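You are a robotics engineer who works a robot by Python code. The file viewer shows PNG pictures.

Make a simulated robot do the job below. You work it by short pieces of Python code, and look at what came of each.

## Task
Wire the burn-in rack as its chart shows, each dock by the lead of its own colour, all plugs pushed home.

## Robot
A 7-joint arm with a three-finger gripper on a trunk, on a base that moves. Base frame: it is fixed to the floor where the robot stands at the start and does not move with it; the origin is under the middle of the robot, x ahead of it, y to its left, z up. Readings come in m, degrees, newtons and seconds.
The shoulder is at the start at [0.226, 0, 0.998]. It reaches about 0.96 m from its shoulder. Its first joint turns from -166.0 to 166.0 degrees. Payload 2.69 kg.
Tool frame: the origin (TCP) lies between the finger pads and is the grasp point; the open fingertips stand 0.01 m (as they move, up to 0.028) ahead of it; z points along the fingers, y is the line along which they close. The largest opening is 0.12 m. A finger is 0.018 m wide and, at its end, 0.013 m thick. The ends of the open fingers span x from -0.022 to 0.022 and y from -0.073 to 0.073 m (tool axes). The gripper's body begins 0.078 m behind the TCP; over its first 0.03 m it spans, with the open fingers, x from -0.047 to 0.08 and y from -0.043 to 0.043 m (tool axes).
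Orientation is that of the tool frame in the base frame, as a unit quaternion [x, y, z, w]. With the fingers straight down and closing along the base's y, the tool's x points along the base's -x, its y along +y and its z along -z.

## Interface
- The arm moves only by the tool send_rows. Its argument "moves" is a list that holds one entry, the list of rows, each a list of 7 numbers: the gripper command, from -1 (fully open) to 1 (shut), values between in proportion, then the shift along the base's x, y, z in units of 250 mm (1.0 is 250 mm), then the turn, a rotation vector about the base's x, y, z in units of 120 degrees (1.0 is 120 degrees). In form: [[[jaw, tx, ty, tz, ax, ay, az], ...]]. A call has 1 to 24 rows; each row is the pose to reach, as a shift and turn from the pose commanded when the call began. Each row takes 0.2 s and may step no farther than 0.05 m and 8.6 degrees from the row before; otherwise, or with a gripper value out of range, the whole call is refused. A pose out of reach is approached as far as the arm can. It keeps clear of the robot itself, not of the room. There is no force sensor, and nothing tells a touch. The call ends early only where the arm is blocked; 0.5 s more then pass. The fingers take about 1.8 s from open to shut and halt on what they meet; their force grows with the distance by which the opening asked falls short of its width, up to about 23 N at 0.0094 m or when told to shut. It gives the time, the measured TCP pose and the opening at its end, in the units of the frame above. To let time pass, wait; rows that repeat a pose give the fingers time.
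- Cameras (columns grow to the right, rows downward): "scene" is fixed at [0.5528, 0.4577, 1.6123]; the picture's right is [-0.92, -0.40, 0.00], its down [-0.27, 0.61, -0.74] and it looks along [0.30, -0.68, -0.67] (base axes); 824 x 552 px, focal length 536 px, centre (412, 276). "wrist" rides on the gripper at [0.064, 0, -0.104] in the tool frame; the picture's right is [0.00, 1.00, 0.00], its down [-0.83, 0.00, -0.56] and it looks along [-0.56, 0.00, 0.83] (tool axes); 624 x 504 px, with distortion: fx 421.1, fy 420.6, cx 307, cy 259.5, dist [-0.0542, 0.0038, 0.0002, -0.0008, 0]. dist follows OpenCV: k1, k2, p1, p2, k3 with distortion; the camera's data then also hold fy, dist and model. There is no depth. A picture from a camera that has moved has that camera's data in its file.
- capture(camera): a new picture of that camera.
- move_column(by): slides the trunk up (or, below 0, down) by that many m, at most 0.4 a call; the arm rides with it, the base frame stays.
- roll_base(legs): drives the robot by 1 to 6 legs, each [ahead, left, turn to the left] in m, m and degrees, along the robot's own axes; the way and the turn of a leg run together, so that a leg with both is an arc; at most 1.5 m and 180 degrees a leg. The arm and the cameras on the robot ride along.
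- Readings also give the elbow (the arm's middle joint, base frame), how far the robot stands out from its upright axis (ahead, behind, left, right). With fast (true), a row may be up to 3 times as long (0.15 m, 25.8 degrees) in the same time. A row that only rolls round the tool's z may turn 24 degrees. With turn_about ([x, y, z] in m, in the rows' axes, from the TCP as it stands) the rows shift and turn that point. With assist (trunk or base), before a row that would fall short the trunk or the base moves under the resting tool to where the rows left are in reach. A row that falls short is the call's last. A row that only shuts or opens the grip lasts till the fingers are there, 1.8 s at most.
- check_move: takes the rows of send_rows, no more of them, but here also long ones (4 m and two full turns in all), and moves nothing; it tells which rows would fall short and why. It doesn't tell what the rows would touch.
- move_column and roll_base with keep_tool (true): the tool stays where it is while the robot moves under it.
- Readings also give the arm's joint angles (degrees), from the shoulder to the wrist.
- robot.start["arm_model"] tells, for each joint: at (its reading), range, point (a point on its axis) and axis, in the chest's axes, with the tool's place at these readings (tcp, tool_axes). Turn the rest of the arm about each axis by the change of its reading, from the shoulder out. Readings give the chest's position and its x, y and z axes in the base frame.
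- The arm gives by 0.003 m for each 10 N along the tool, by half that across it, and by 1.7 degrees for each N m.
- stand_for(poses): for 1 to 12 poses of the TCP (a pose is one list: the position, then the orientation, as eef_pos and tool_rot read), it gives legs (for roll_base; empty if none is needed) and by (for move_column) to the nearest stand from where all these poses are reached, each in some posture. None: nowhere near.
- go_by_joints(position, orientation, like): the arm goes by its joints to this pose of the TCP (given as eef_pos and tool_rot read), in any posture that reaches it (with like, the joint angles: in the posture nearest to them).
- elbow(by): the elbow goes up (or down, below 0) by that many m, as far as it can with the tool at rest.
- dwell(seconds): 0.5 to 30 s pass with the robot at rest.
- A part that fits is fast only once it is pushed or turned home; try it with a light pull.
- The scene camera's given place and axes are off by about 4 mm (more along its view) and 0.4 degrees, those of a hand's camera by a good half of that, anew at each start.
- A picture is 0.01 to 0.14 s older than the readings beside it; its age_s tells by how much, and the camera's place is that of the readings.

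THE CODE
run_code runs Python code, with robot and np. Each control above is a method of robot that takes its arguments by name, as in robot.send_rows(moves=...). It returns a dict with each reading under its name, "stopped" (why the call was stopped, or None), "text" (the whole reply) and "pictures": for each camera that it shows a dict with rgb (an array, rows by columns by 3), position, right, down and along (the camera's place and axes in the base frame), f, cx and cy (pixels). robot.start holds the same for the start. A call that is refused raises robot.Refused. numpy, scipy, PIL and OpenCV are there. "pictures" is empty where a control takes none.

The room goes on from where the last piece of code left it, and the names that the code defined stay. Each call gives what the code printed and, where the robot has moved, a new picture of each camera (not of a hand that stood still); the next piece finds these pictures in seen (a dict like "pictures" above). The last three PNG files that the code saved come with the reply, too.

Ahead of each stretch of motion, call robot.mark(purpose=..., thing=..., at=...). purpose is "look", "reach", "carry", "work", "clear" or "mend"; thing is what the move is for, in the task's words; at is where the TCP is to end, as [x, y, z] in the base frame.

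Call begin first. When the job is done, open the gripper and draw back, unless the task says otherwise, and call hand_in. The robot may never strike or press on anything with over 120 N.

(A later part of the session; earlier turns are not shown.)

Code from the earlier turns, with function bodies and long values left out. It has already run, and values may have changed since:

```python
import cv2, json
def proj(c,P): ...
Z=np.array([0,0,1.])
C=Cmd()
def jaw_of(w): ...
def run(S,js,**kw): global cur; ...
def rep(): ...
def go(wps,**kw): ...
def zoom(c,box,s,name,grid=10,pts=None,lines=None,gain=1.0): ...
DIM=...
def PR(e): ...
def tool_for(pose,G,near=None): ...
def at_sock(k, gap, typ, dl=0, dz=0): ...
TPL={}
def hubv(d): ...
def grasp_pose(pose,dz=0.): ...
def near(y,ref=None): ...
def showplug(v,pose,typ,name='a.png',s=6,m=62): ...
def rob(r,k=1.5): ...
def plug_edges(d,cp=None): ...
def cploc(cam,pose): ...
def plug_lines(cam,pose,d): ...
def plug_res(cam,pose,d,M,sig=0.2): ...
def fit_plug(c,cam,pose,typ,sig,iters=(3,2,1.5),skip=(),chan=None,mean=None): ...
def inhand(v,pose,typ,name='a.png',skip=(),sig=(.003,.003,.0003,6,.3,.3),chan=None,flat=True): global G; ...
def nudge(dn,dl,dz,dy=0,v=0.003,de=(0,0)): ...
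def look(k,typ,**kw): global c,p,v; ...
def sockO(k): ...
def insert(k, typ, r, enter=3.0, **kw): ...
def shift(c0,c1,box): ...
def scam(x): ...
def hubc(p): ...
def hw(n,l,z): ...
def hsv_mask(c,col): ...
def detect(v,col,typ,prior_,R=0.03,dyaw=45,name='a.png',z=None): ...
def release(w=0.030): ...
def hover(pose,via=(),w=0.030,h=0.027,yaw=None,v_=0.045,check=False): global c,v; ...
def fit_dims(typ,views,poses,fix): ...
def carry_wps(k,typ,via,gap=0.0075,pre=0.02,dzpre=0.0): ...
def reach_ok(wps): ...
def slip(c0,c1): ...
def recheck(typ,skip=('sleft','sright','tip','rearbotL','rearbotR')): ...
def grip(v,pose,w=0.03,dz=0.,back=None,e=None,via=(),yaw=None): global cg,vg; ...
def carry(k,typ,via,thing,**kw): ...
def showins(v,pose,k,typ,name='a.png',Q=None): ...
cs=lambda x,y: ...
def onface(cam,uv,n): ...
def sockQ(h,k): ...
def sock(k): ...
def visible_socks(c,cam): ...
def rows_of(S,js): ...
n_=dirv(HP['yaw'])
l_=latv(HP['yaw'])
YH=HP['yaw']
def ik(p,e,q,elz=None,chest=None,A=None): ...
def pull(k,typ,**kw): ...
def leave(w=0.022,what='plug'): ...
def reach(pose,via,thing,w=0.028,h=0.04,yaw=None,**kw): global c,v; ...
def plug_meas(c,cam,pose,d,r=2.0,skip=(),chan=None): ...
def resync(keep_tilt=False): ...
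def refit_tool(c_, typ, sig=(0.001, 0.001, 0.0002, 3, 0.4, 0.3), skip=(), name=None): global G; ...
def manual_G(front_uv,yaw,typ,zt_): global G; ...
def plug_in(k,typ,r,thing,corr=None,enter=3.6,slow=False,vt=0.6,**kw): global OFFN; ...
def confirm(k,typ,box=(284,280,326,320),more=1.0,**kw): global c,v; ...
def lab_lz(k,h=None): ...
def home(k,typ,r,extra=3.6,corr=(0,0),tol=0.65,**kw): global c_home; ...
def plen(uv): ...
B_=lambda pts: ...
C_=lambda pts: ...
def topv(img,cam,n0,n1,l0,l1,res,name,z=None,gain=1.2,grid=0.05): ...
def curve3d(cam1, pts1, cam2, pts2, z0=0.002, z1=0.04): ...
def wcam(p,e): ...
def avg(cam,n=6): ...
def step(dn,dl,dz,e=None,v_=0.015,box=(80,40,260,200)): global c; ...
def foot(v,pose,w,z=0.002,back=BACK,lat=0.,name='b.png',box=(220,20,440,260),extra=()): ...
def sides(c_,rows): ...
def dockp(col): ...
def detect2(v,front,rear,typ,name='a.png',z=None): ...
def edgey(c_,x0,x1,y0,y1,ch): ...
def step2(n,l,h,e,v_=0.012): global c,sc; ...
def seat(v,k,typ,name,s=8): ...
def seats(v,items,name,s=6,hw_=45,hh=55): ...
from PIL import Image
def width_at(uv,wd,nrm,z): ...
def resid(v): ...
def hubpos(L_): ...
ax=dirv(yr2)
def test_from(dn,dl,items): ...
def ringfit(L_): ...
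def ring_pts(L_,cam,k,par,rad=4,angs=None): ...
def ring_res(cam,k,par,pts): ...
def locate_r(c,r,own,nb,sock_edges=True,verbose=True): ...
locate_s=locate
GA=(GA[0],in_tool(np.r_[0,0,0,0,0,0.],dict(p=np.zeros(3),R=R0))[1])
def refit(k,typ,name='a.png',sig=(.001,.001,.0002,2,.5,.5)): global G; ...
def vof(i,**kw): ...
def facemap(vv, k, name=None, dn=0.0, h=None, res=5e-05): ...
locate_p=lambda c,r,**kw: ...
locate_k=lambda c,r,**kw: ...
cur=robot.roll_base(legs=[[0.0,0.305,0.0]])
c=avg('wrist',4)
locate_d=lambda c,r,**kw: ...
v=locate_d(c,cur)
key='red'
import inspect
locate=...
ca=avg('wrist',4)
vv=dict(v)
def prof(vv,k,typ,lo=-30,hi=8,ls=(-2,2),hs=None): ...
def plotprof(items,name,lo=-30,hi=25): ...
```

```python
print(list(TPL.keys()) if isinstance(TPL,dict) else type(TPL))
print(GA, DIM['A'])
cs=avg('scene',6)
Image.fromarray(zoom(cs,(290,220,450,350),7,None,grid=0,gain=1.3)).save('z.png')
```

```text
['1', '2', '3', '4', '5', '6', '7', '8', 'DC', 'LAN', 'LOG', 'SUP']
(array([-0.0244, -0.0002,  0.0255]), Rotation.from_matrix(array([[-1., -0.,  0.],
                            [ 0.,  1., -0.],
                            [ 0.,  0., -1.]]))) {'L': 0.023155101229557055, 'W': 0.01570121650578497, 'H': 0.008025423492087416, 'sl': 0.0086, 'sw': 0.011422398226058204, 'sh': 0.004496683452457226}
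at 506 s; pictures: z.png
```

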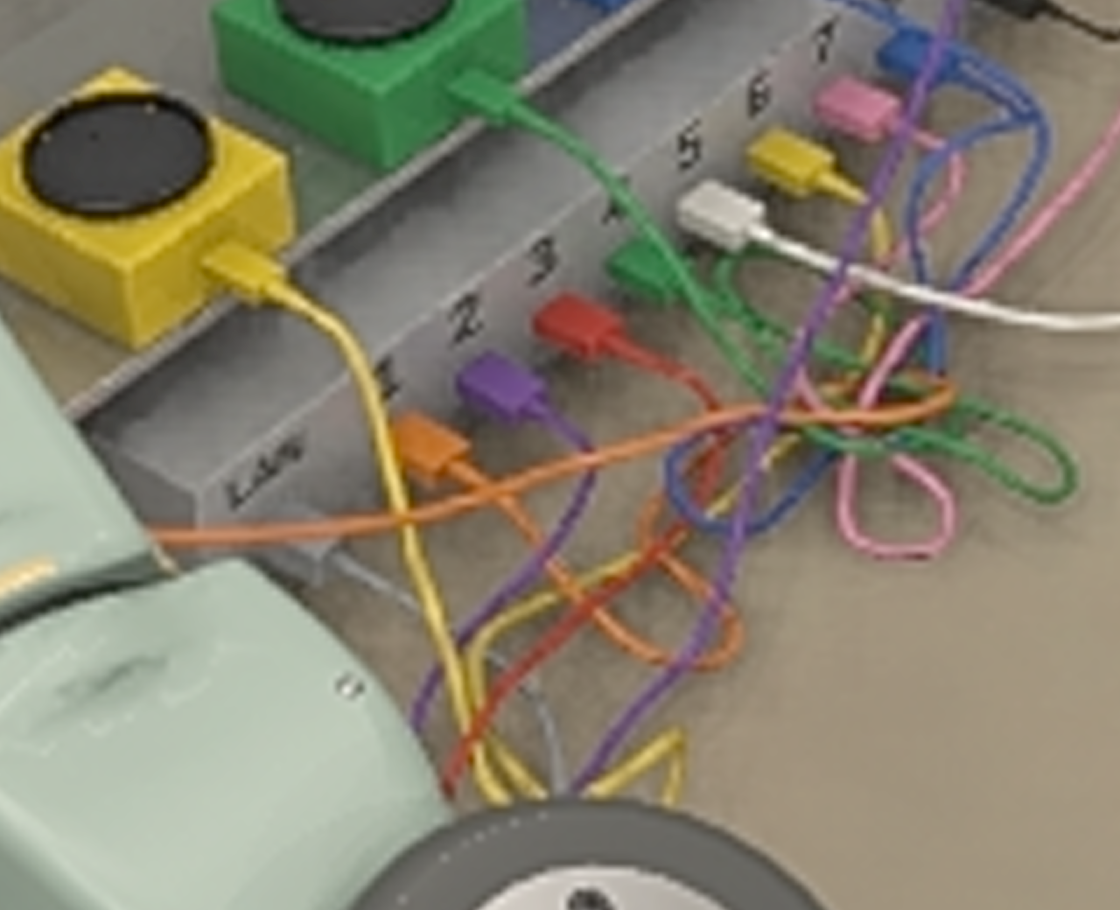

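```python
vl=locate_s(ca,cur,ks=[],labs=['LOG'])
seats(vl,[('LOG','R')],'s.png',s=7)
plotprof([('LOG',)+prof(vl,'LOG','R',hi=25)],'p.png')
p8,e8=tool_for(at_sock('2',-DIM['A']['sl']+0.0012,'A'),GA,YH)
print(p8,e8,hubc(p8),hubc(C.p))
```

```text
locate [] ['LOG'] d mm [-0.19  0.2  -0.09] deg [ 0.  0. -0.] rms 0.05 off [1.19 1.66 0.84]
[ 0.986  -0.252   0.8995] [-13.6222  -0.       0.    ] [-0.0256  0.0852  0.0255] [0.0046 0.3491 0.0966]
at 506 s; pictures: s.png, p.png
```

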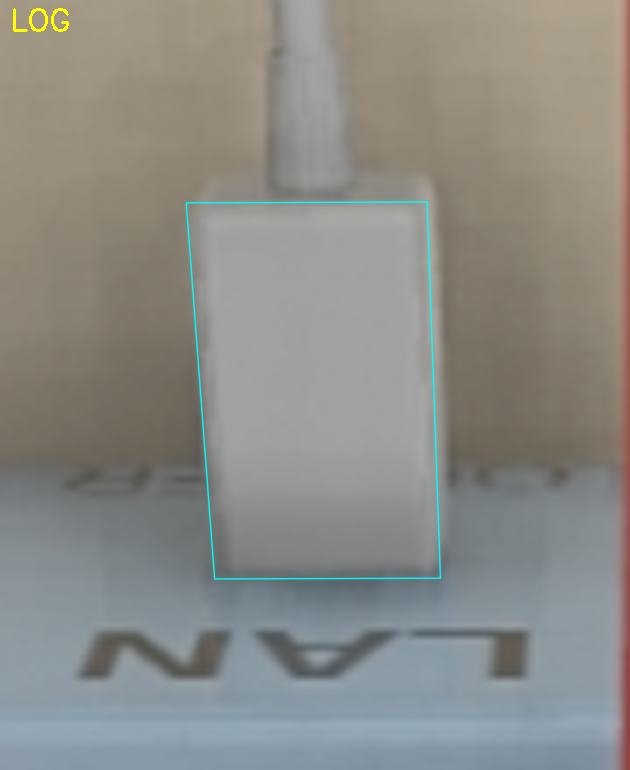

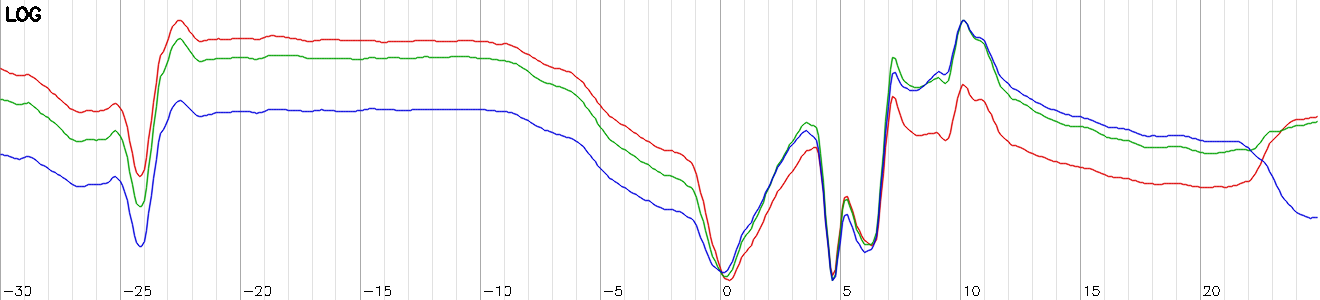

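```python
w0=(C.p-0.004*n_+0.026*Z,C.e.copy(),jaw_of(0.022),0.02)
hov=p8+0.026*Z
pc=hubc(p8)
top=lambda n,l,h: p8+(n-pc[0])*n_+(l-pc[1])*l_+(h-pc[2])*Z
wps=[w0,(top(-0.022,0.325,0.130),e8,jaw_of(0.0225),0.04),(top(-0.030,0.105,0.130),e8,jaw_of(0.0225),0.05),(top(-0.028,0.0852,0.105),e8,jaw_of(0.0225),0.03),(hov,e8,jaw_of(0.0225),0.025)]
print(reach_ok(wps+[(p8,e8,0.5)]))
```

```text
True
at 506 s; pictures: scene, wrist
```

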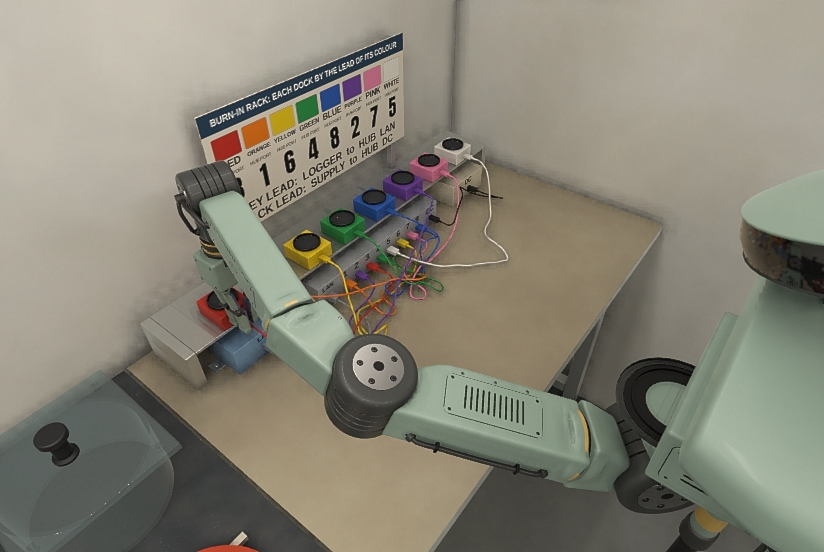

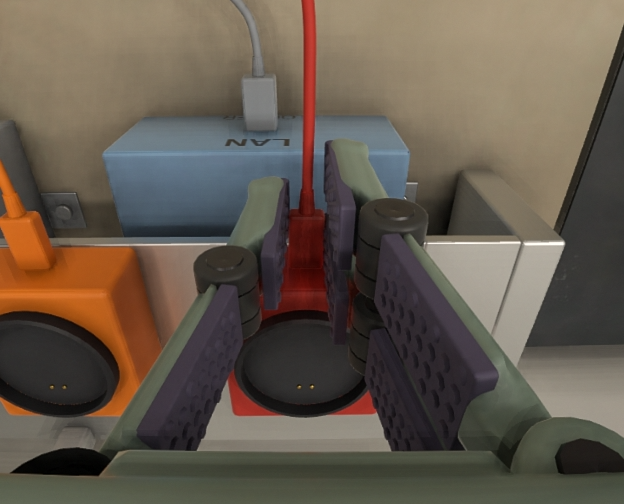

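```python
w0=leave(0.022,'red lead small plug')
go([w0])
ca=avg('wrist',4);vv=locate_d(ca,cur)
seats(vv,[('red','C'),('orange','C')],'s.png',s=7)
plotprof([(k,)+prof(vv,k,t,hi=25) for k,t in [('red','C'),('orange','C')]],'p.png')
```

```text
t 507.0 cmd [ 1.0736 -0.0017  0.9966] [-13.67   0.     0.  ] err mm [0.2 0.4 1.4] deg [ 0.   -0.18  0.56] w 0.0218 q [-39.2, 108.3, 81.6, 51.5, 80.9, 108.0, 165.0] chest z 0.9987
locate_r d mm [0.65 0.35 0.27] deg [-0.   -0.01  0.  ] [('red', 44, 0.1), ('orange', 38, 0.15)] off [-0.08  0.67  1.34]
at 507 s; pictures: scene, wrist, s.png, p.png
```

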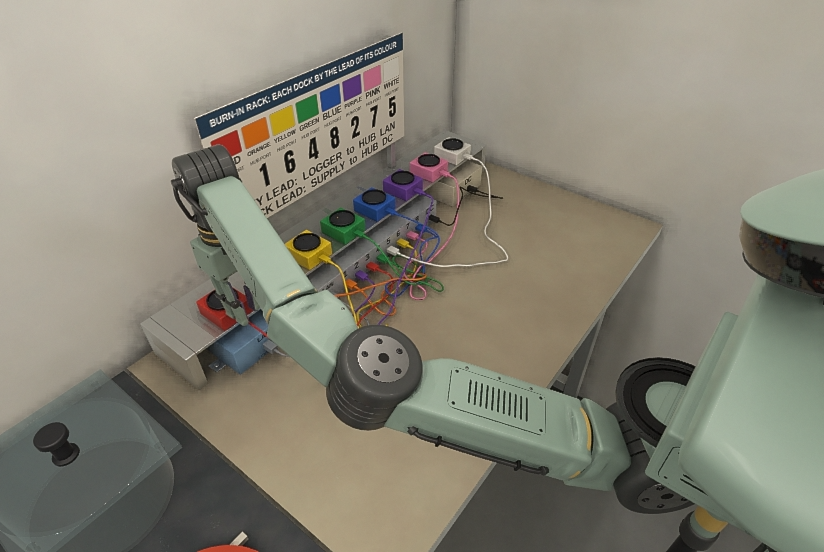

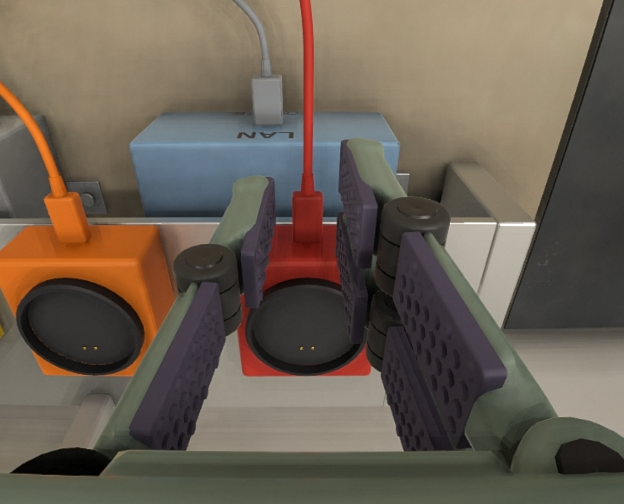

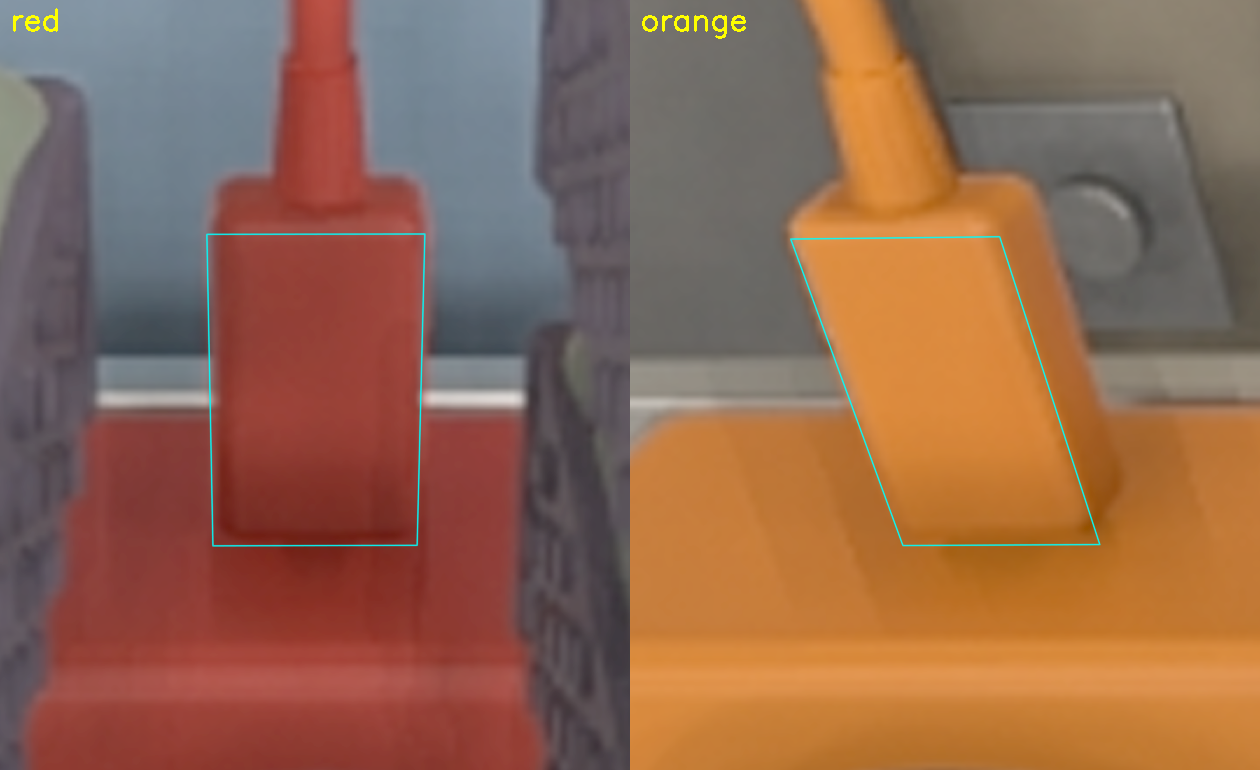

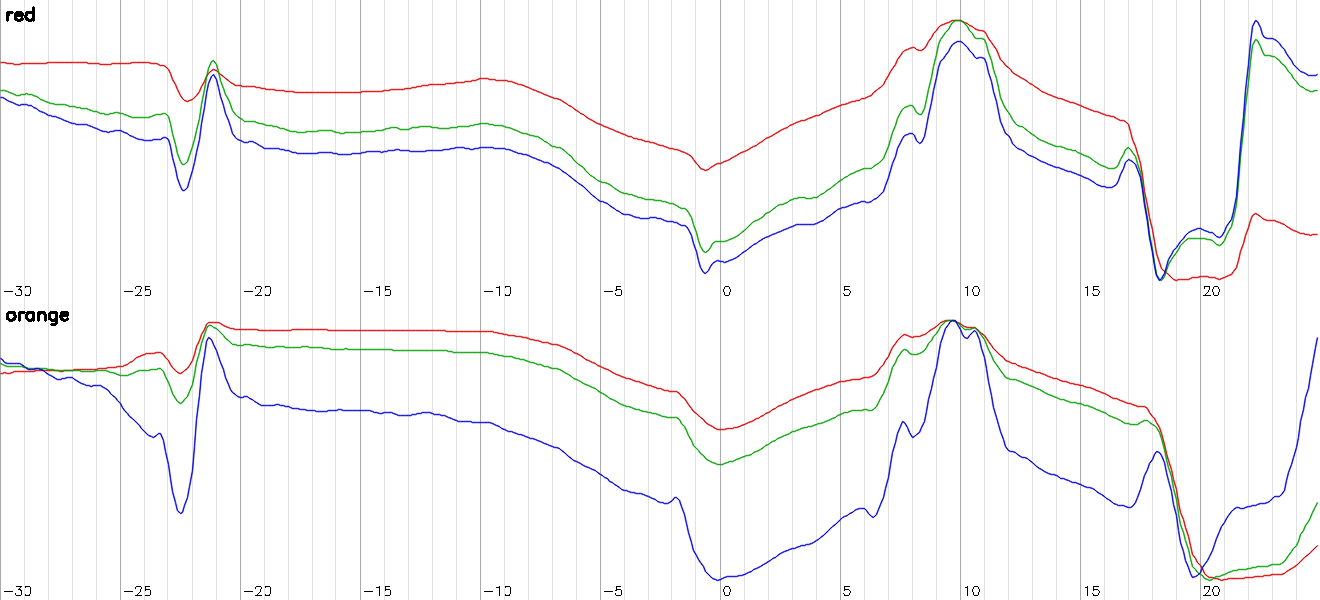

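```python
robot.mark(purpose='mend',thing='purple lead big plug in hub port 2',at=[float(x) for x in p8])
go(wps[1:])
c=avg('wrist',4);v=locate(c,cur,ks=[])
print(resid(v) if False else '')
seats(v,[('3','A'),('2','A'),('1','A')],'s.png',s=5)
```

```text
t 509.4 cmd [ 0.986  -0.252   0.9255] [-13.6222  -0.       0.    ] err mm [0.1 1.7 0.5] deg [ 0.07 -0.18  0.56] w 0.0218 q [-23.3, 104.0, 84.3, 69.0, 79.1, 100.8, 132.5] chest z 0.9987
locate [] ['2', '4', '5', 'LAN'] d mm [ 0.64 -0.16 -0.  ] deg [-0.01  0.   -0.01] rms 0.55 off [ 0.3   0.93 -0.49]
at 509 s; pictures: scene, wrist, s.png
```

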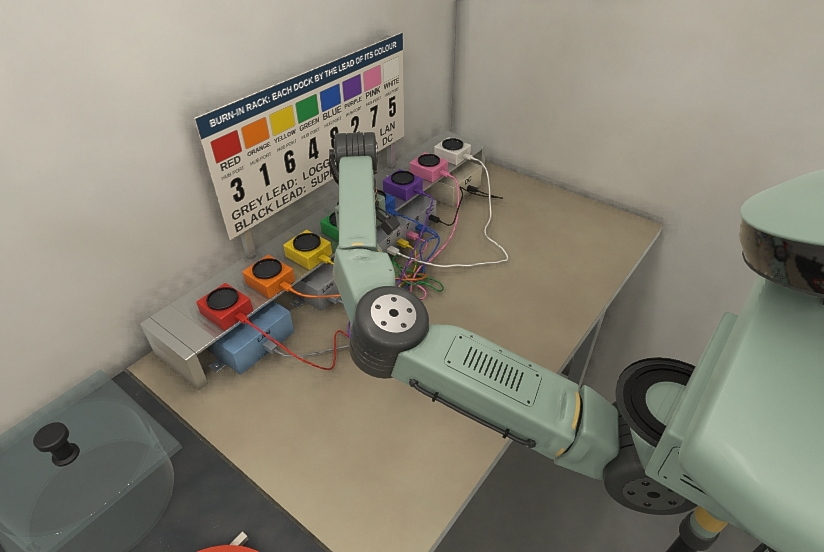

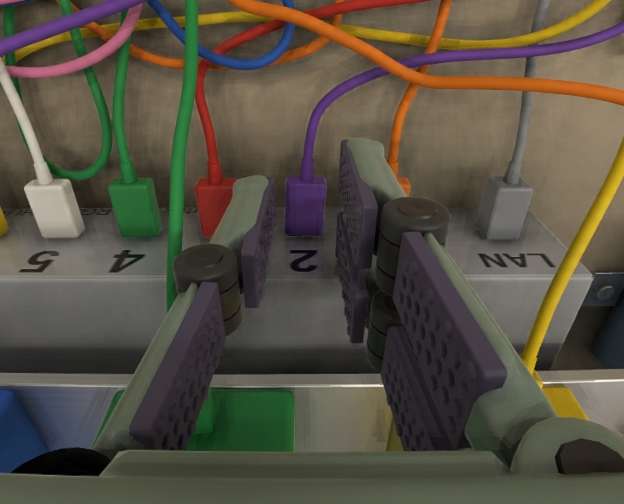

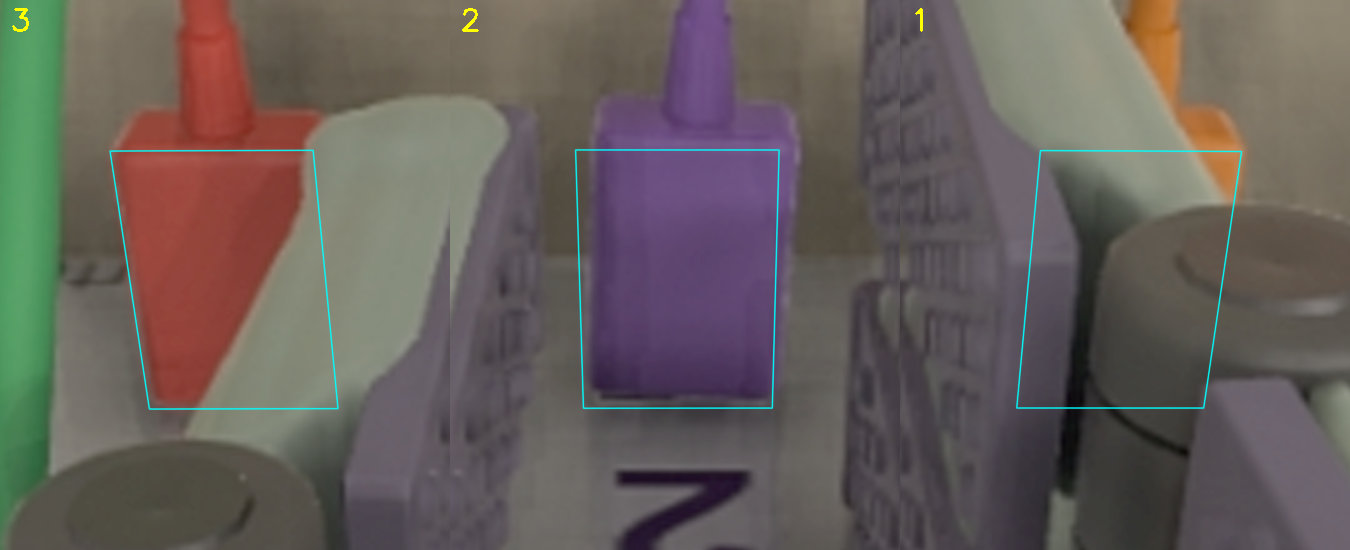

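```python
seats(v,[('5','A'),('4','A'),('LAN','R')],'s2.png',s=5)
c_pre=c;v_pre=v
pg=p8+(-0.0001*n_-0.0001*l_+0.0004*Z)
go([(pg,e8,jaw_of(0.0225),0.012)])
run(np.r_[[np.r_[C.p,C.e]]],[1]);rep()
c=avg('wrist',3);v=locate(c,cur,ks=[])
seats(v,[('2','A')],'s.png',s=7)
```

```text
t 510.5 cmd [ 0.9859 -0.252   0.8999] [-13.6222  -0.       0.    ] err mm [1.8 0.2 0.8] deg [-0.04 -0.18  0.56] w 0.0218 q [-24.0, 102.1, 85.4, 70.9, 80.2, 98.8, 131.8] chest z 0.9987
t 511.3 cmd [ 0.9859 -0.252   0.8999] [-13.6222  -0.       0.    ] err mm [1.8 0.4 0.8] deg [ 0.07 -0.18  0.56] w 0.0164 q [-24.0, 102.2, 85.4, 70.9, 80.2, 98.8, 131.8] chest z 0.9987
locate [] ['2', '4', 'LAN'] d mm [-0.15  0.47 -0.63] deg [-0.06  0.01 -0.  ] rms 0.66 off [0.37 1.49 0.72]
at 511 s; pictures: scene, wrist, s2.png, s.png
```

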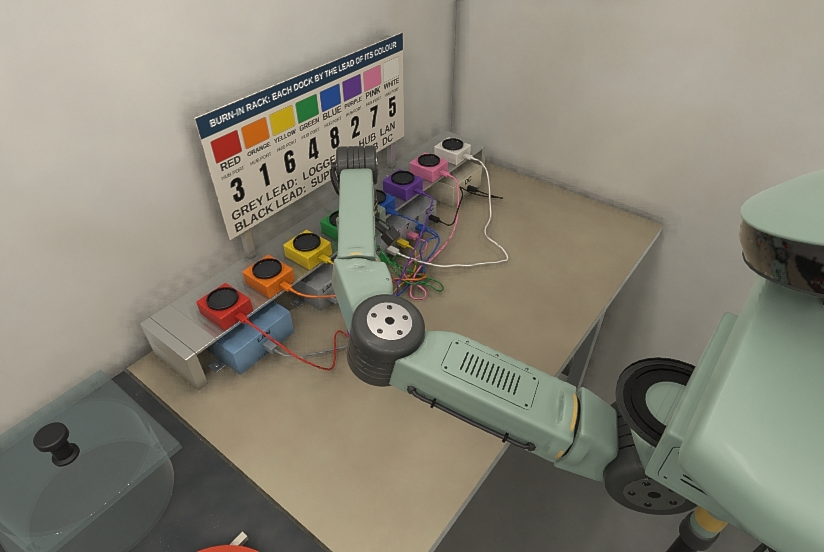

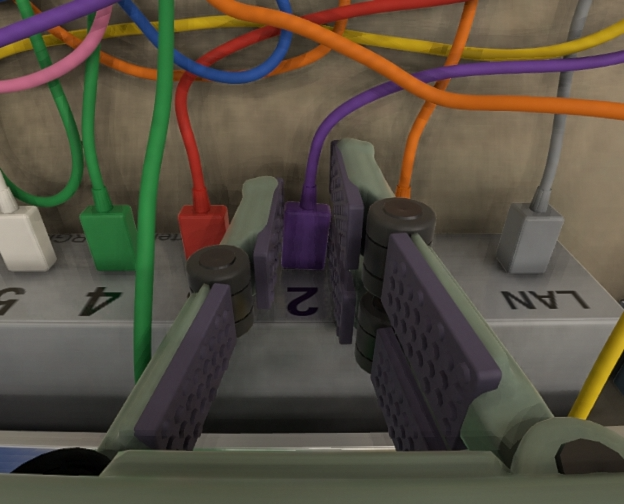

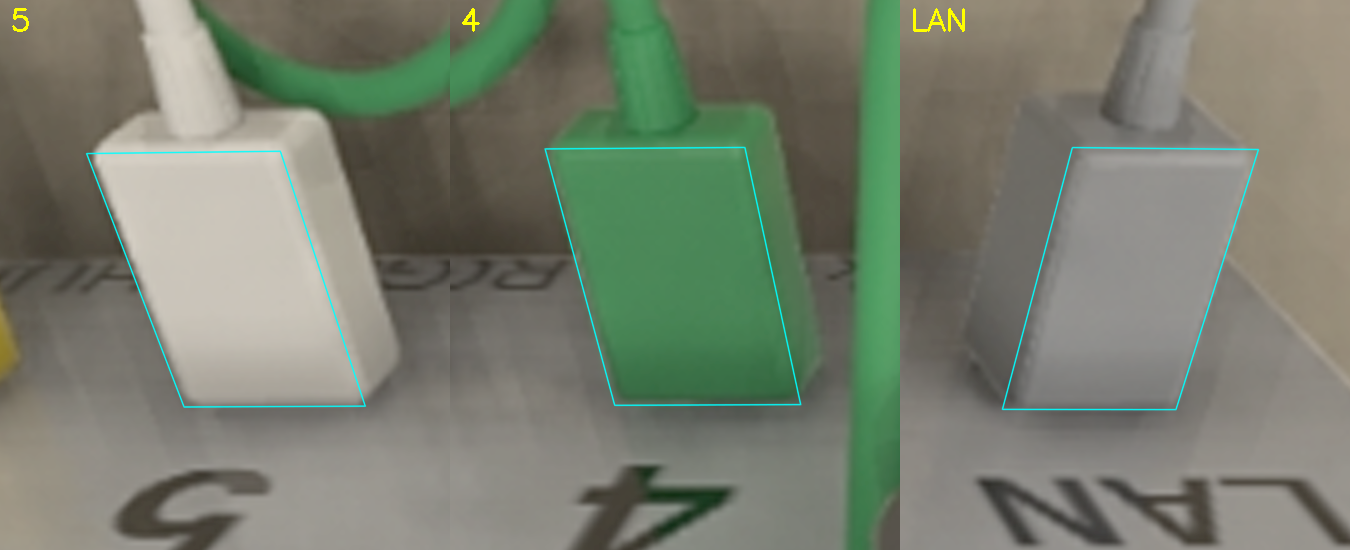

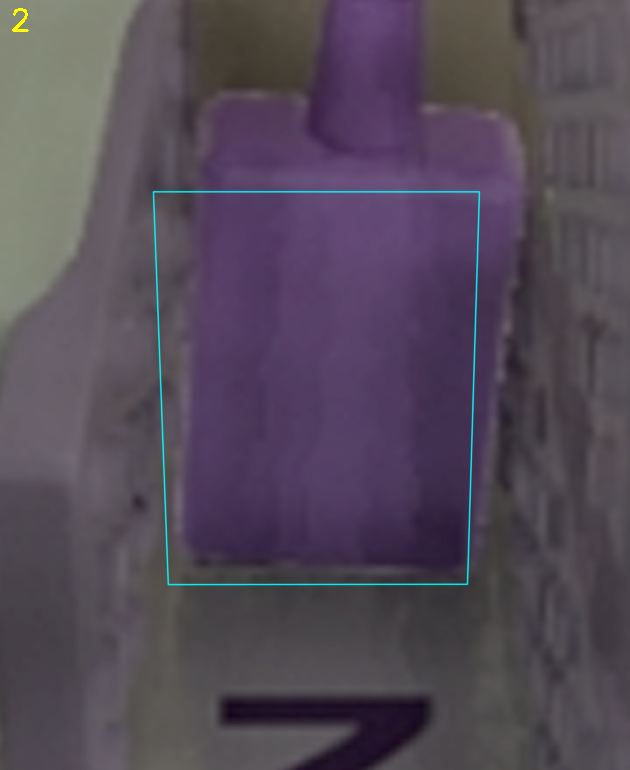

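```python
OFFN=hubv(v['p']-C.p)[0]*1e3-0.2
robot.mark(purpose='mend',thing='purple lead big plug in hub port 2',at=[float(x) for x in C.p+0.001*n_-0.002*l_])
go([(C.p+(1.0*n_-2.0*l_-0.2*Z)*1e-3,C.e.copy(),1,0.003),(C.p+(4.9*n_-2.0*l_-0.2*Z)*1e-3,C.e.copy(),1,0.003)])
c=avg('wrist',3);v=locate(c,cur,ks=[]);print('press',-(hubv(v['p']-C.p)[0]*1e3-OFFN)/0.15)
seats(v,[('2','A')],'s.png',s=7)
```

```text
t 512.2 cmd [ 0.9902 -0.2551  0.8997] [-13.6222  -0.       0.    ] err mm [-2.7  2.7  0.8] deg [ 0.3  -0.93  1.05] w 0.0164 q [-22.9, 102.2, 85.7, 69.2, 80.0, 99.6, 132.2] chest z 0.9991
locate [] ['2', '4', 'LAN'] d mm [-0.35  0.48 -0.11] deg [-0.12  0.01  0.  ] rms 0.66 off [-3.55  1.78  1.2 ]
press 24.832198069552184
at 512 s; pictures: scene, wrist, s.png
```

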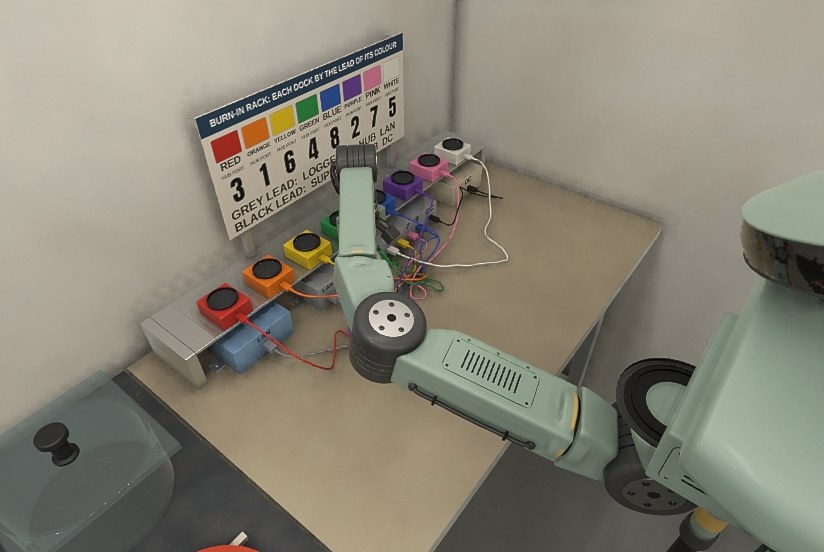

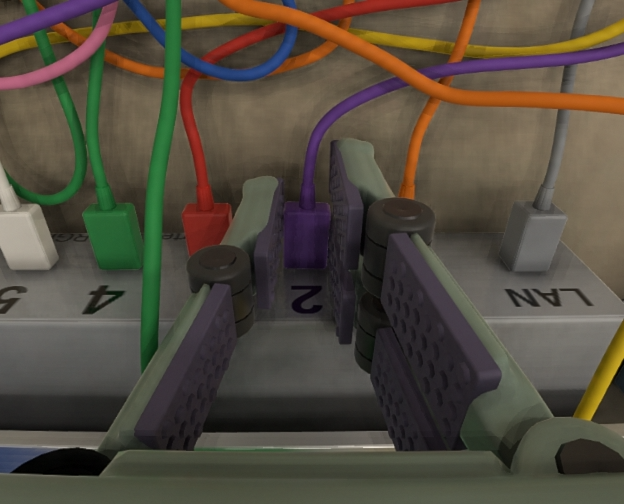

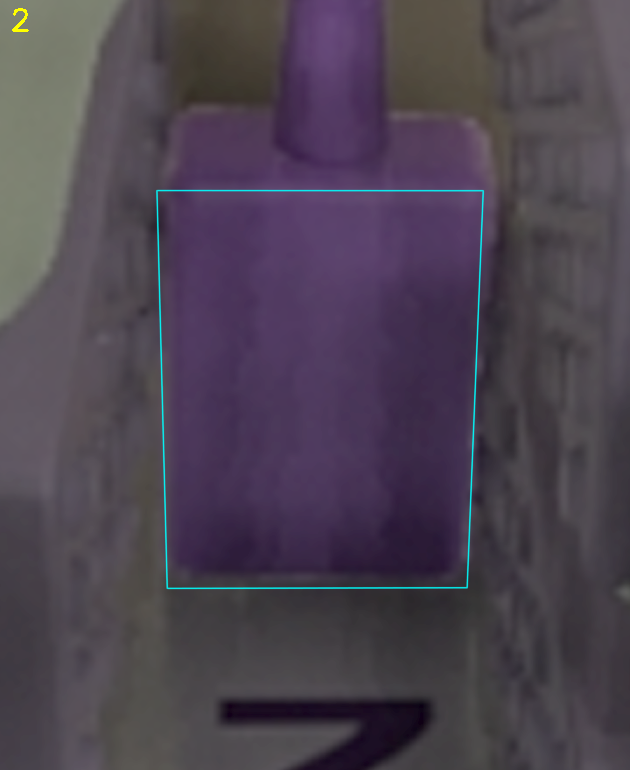

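```python
c0=c;v0=v
nudge(1.5,-0.3,-0.4)
c=avg('wrist',4);v=locate(c,cur,ks=[]);print('press',-(hubv(v['p']-C.p)[0]*1e3-OFFN)/0.15,'shift',np.round(shift(c0,c,(284,280,326,320)),2))
seats(v,[('4','A'),('2','A')],'s.png',s=7)
plotprof([('2 before',)+prof(v0,'2','A',hi=25)]+[(k,)+prof(v,k,'A',hi=25) for k in ['2','4','5']],'p.png')
```

```text
t 512.7 cmd [ 0.9915 -0.2558  0.8993] [-13.6222   0.       0.    ] err mm [-3.7  3.1  1.3] deg [ 0.42 -1.26  0.89] w 0.0161 q [-22.6, 102.1, 85.8, 68.5, 79.9, 99.9, 132.5] chest z 0.9992
locate [] ['2', '4', 'LAN'] d mm [0.01 0.31 0.45] deg [ 0.02 -0.01 -0.05] rms 1.39 off [-4.7   1.89  1.79]
press 32.45888887133701 shift [ 0.66 -0.92]
at 513 s; pictures: scene, wrist, s.png, p.png
```

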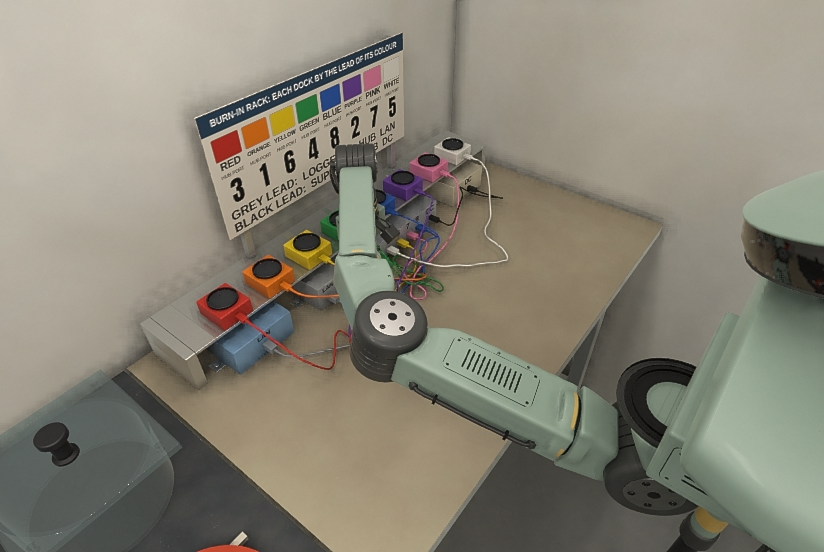

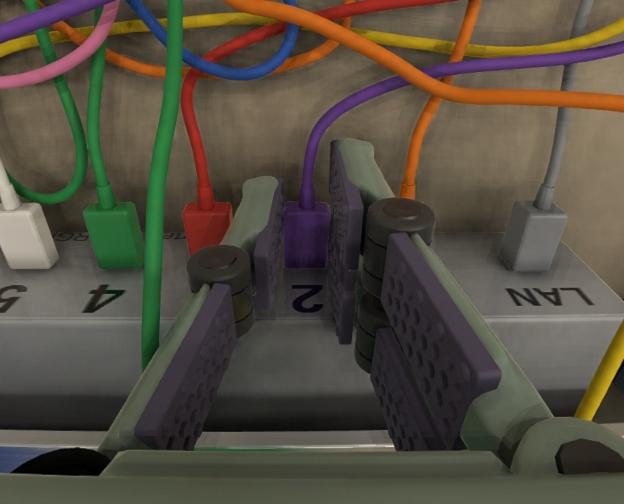

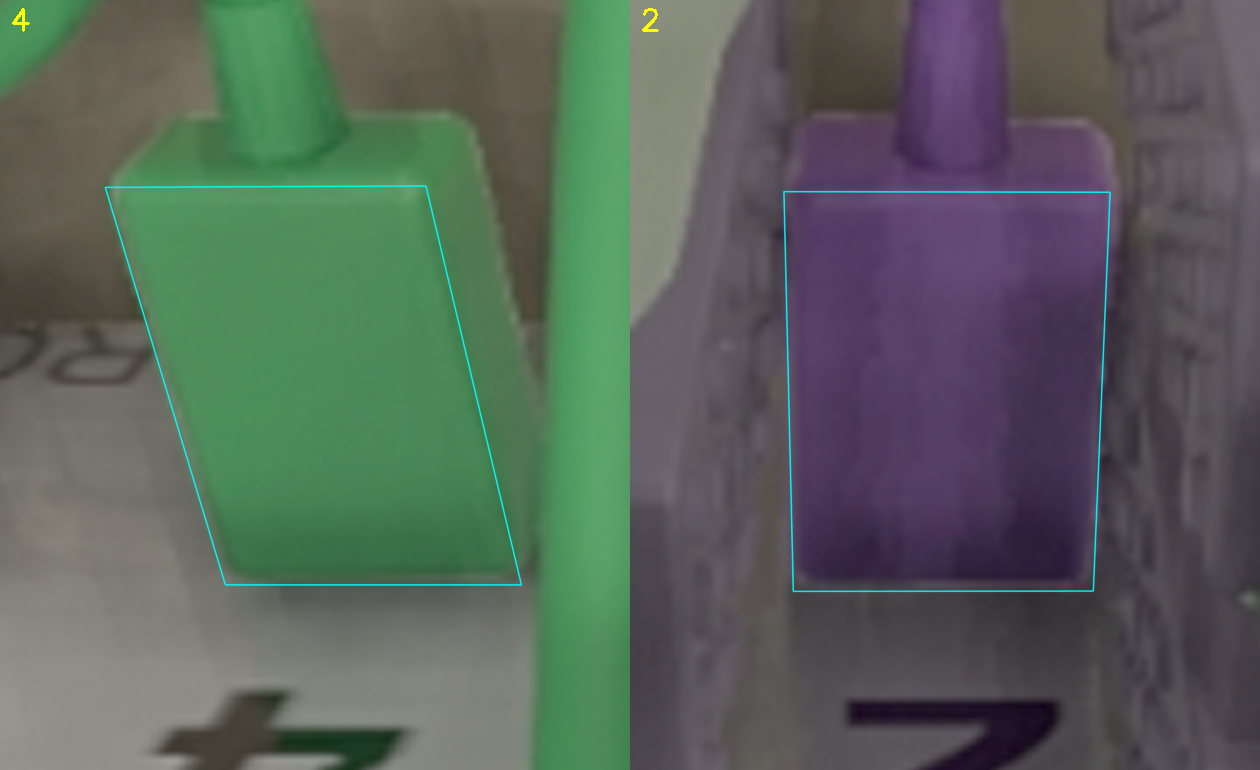

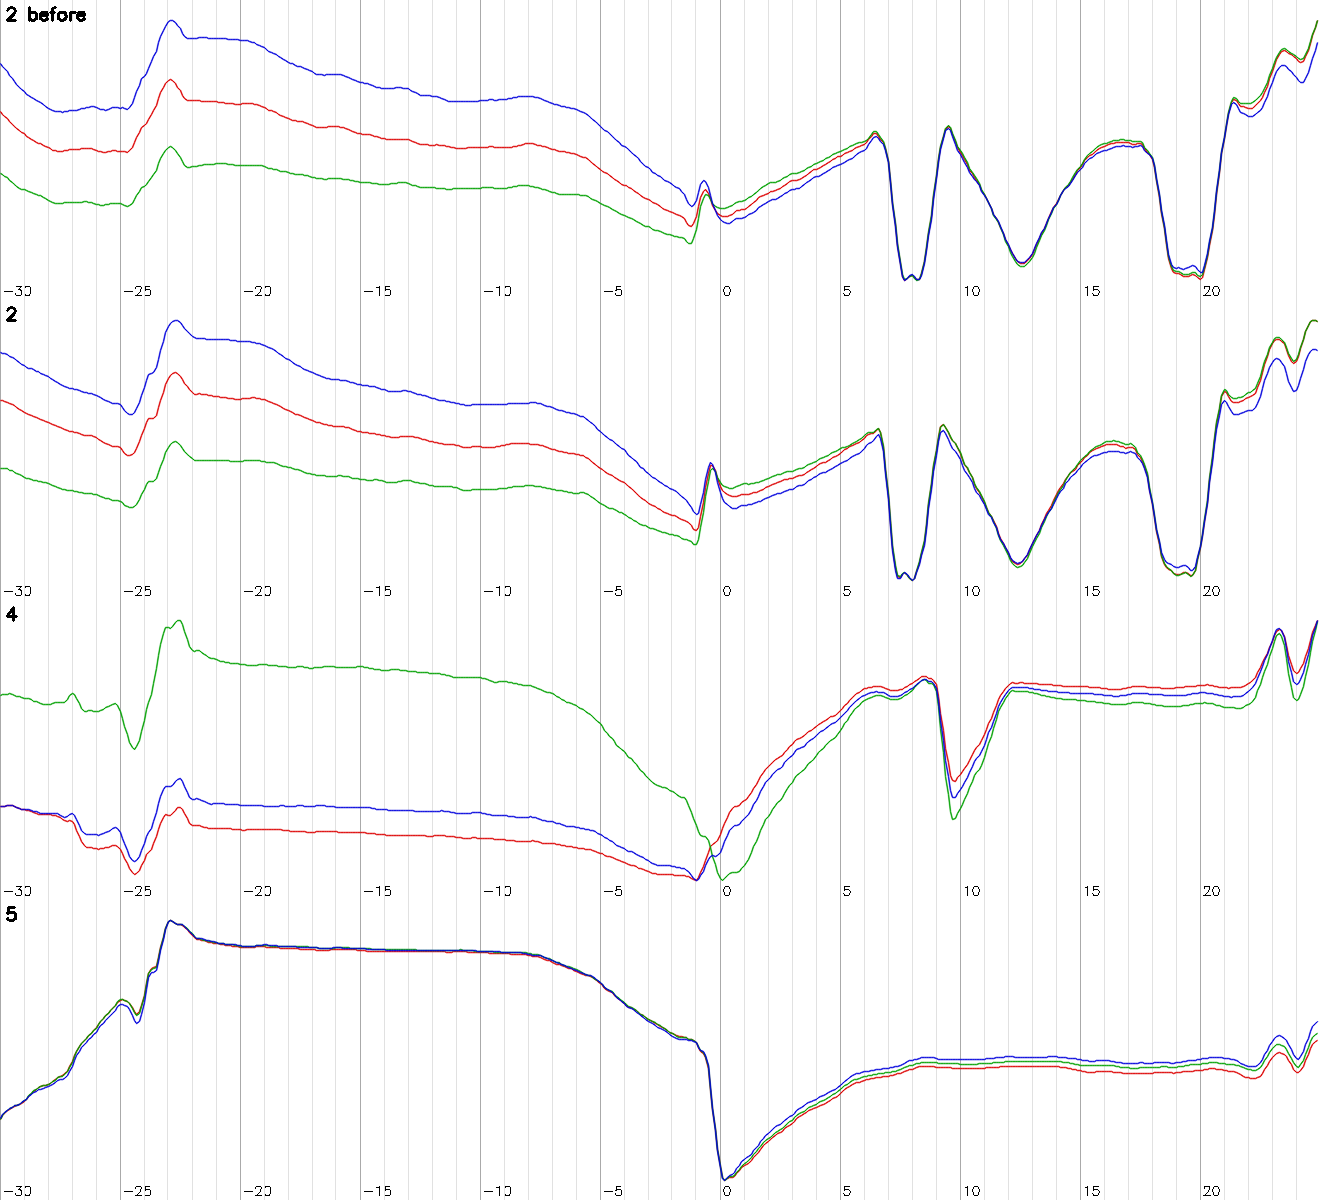

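```python
c0=c;v0=v
lag=hubv(v['p']-C.p)[0]*1e3-OFFN
nudge(lag-0.9,0.5,0.1,v=0.004)
c=avg('wrist',4);v=locate(c,cur,ks=[]);print('pull',(hubv(v['p']-C.p)[0]*1e3-OFFN)/0.15,'shift',np.round(shift(c0,c,(284,280,326,320)),2))
seats(v,[('4','A'),('2','A')],'s.png',s=7)
plotprof([(k,)+prof(v,k,'A',hi=25) for k in ['2','4','5']],'p.png')
```

```text
t 513.5 cmd [ 0.9861 -0.2539  0.8994] [-13.6222   0.       0.    ] err mm [1.3 1.3 0.8] deg [ 0.3  -0.32  0.77] w 0.0161 q [-23.5, 102.2, 85.6, 70.4, 80.3, 99.0, 131.6] chest z 0.9997
locate [] ['2', '4', 'LAN'] d mm [ 0.27 -0.05  0.31] deg [-0.08  0.01  0.01] rms 0.59 off [0.8  1.42 1.18]
pull 4.204780104181579 shift [0.2  0.53]
at 514 s; pictures: scene, wrist, s.png, p.png
```

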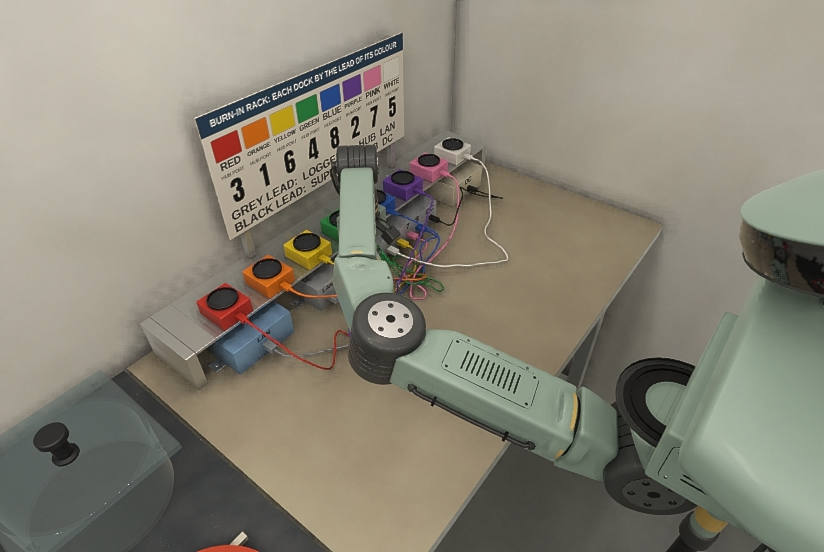

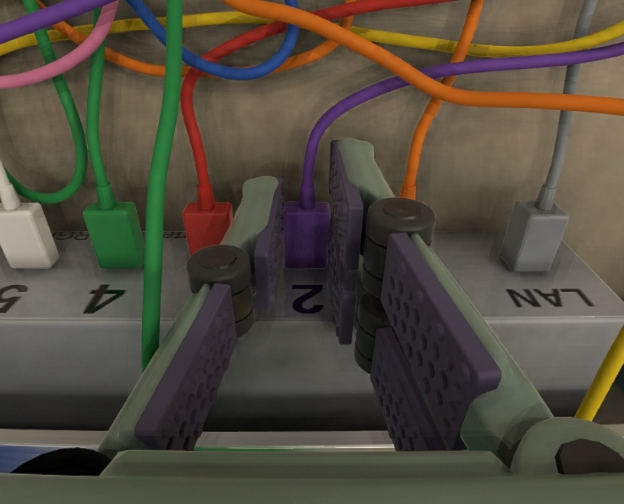

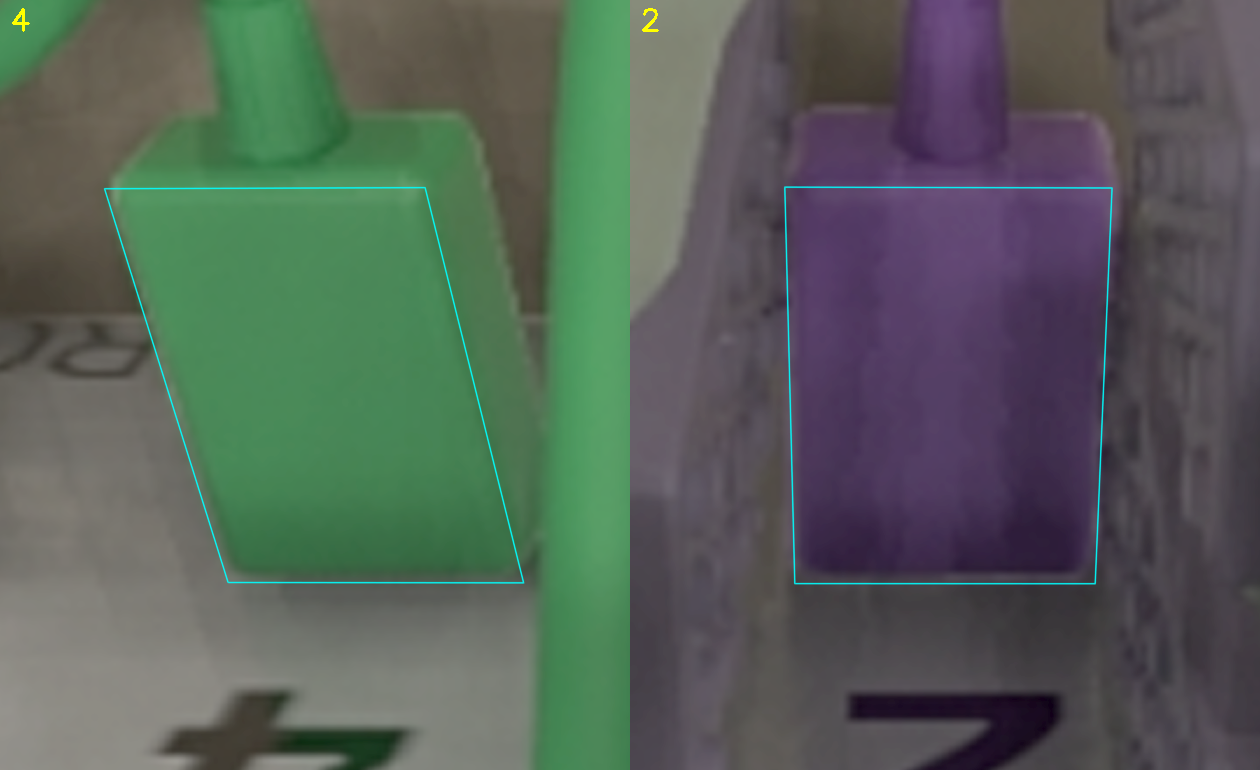

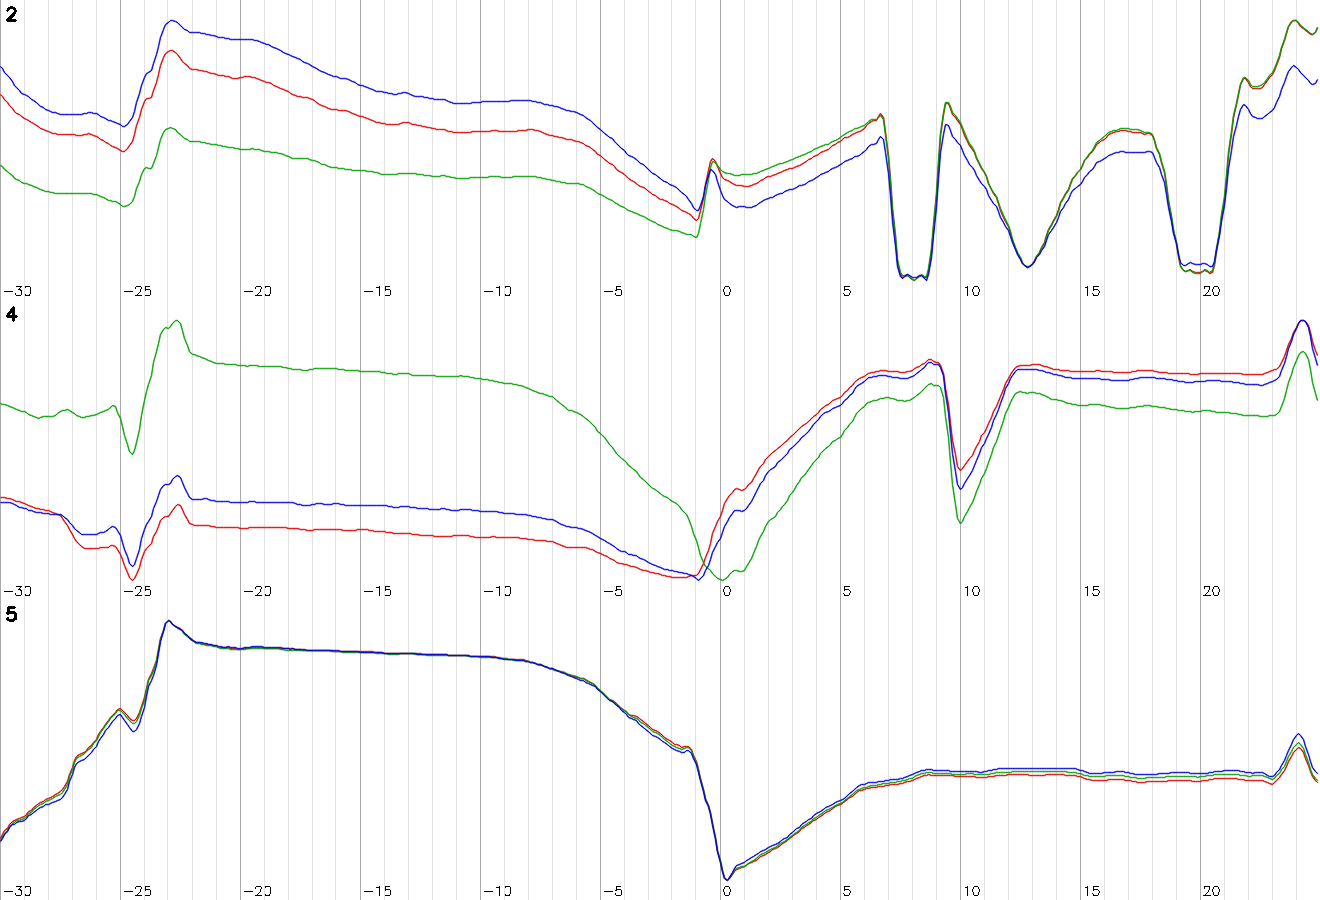

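```python
end1=top(-0.034,0.085,0.140)
robot.mark(purpose='clear',thing='purple lead big plug in hub port 2',at=[float(x) for x in end1])
release(0.022)
go([(C.p+0.030*Z-0.002*n_+0.001*l_,C.e.copy(),jaw_of(0.022),0.02),(top(-0.030,0.085,0.112),e8,jaw_of(0.022),0.035),(end1,e8,jaw_of(0.075),0.03)])
c=avg('wrist',8);v=locate(c,cur,ks=[])
seats(v,[('5','A'),('4','A'),('3','A'),('2','A'),('1','A'),('LAN','R')],'s.png',s=6,hw_=22,hh=34)
```

```text
t 515.9 cmd [ 0.9778 -0.2502  1.014 ] [-13.6222  -0.       0.    ] err mm [-0.1  0.9  1.2] deg [0.07 0.19 0.37] w 0.075 q [-21.0, 110.9, 80.6, 62.4, 75.5, 107.8, 134.7] chest z 0.9996
locate [] ['1', '2', '3', '5', '6', '7'] d mm [-0.22  0.69  0.  ] deg [ 0.02 -0.   -0.07] rms 0.46 off [-0.68  0.73  1.09]
at 516 s; pictures: scene, wrist, s.png
```

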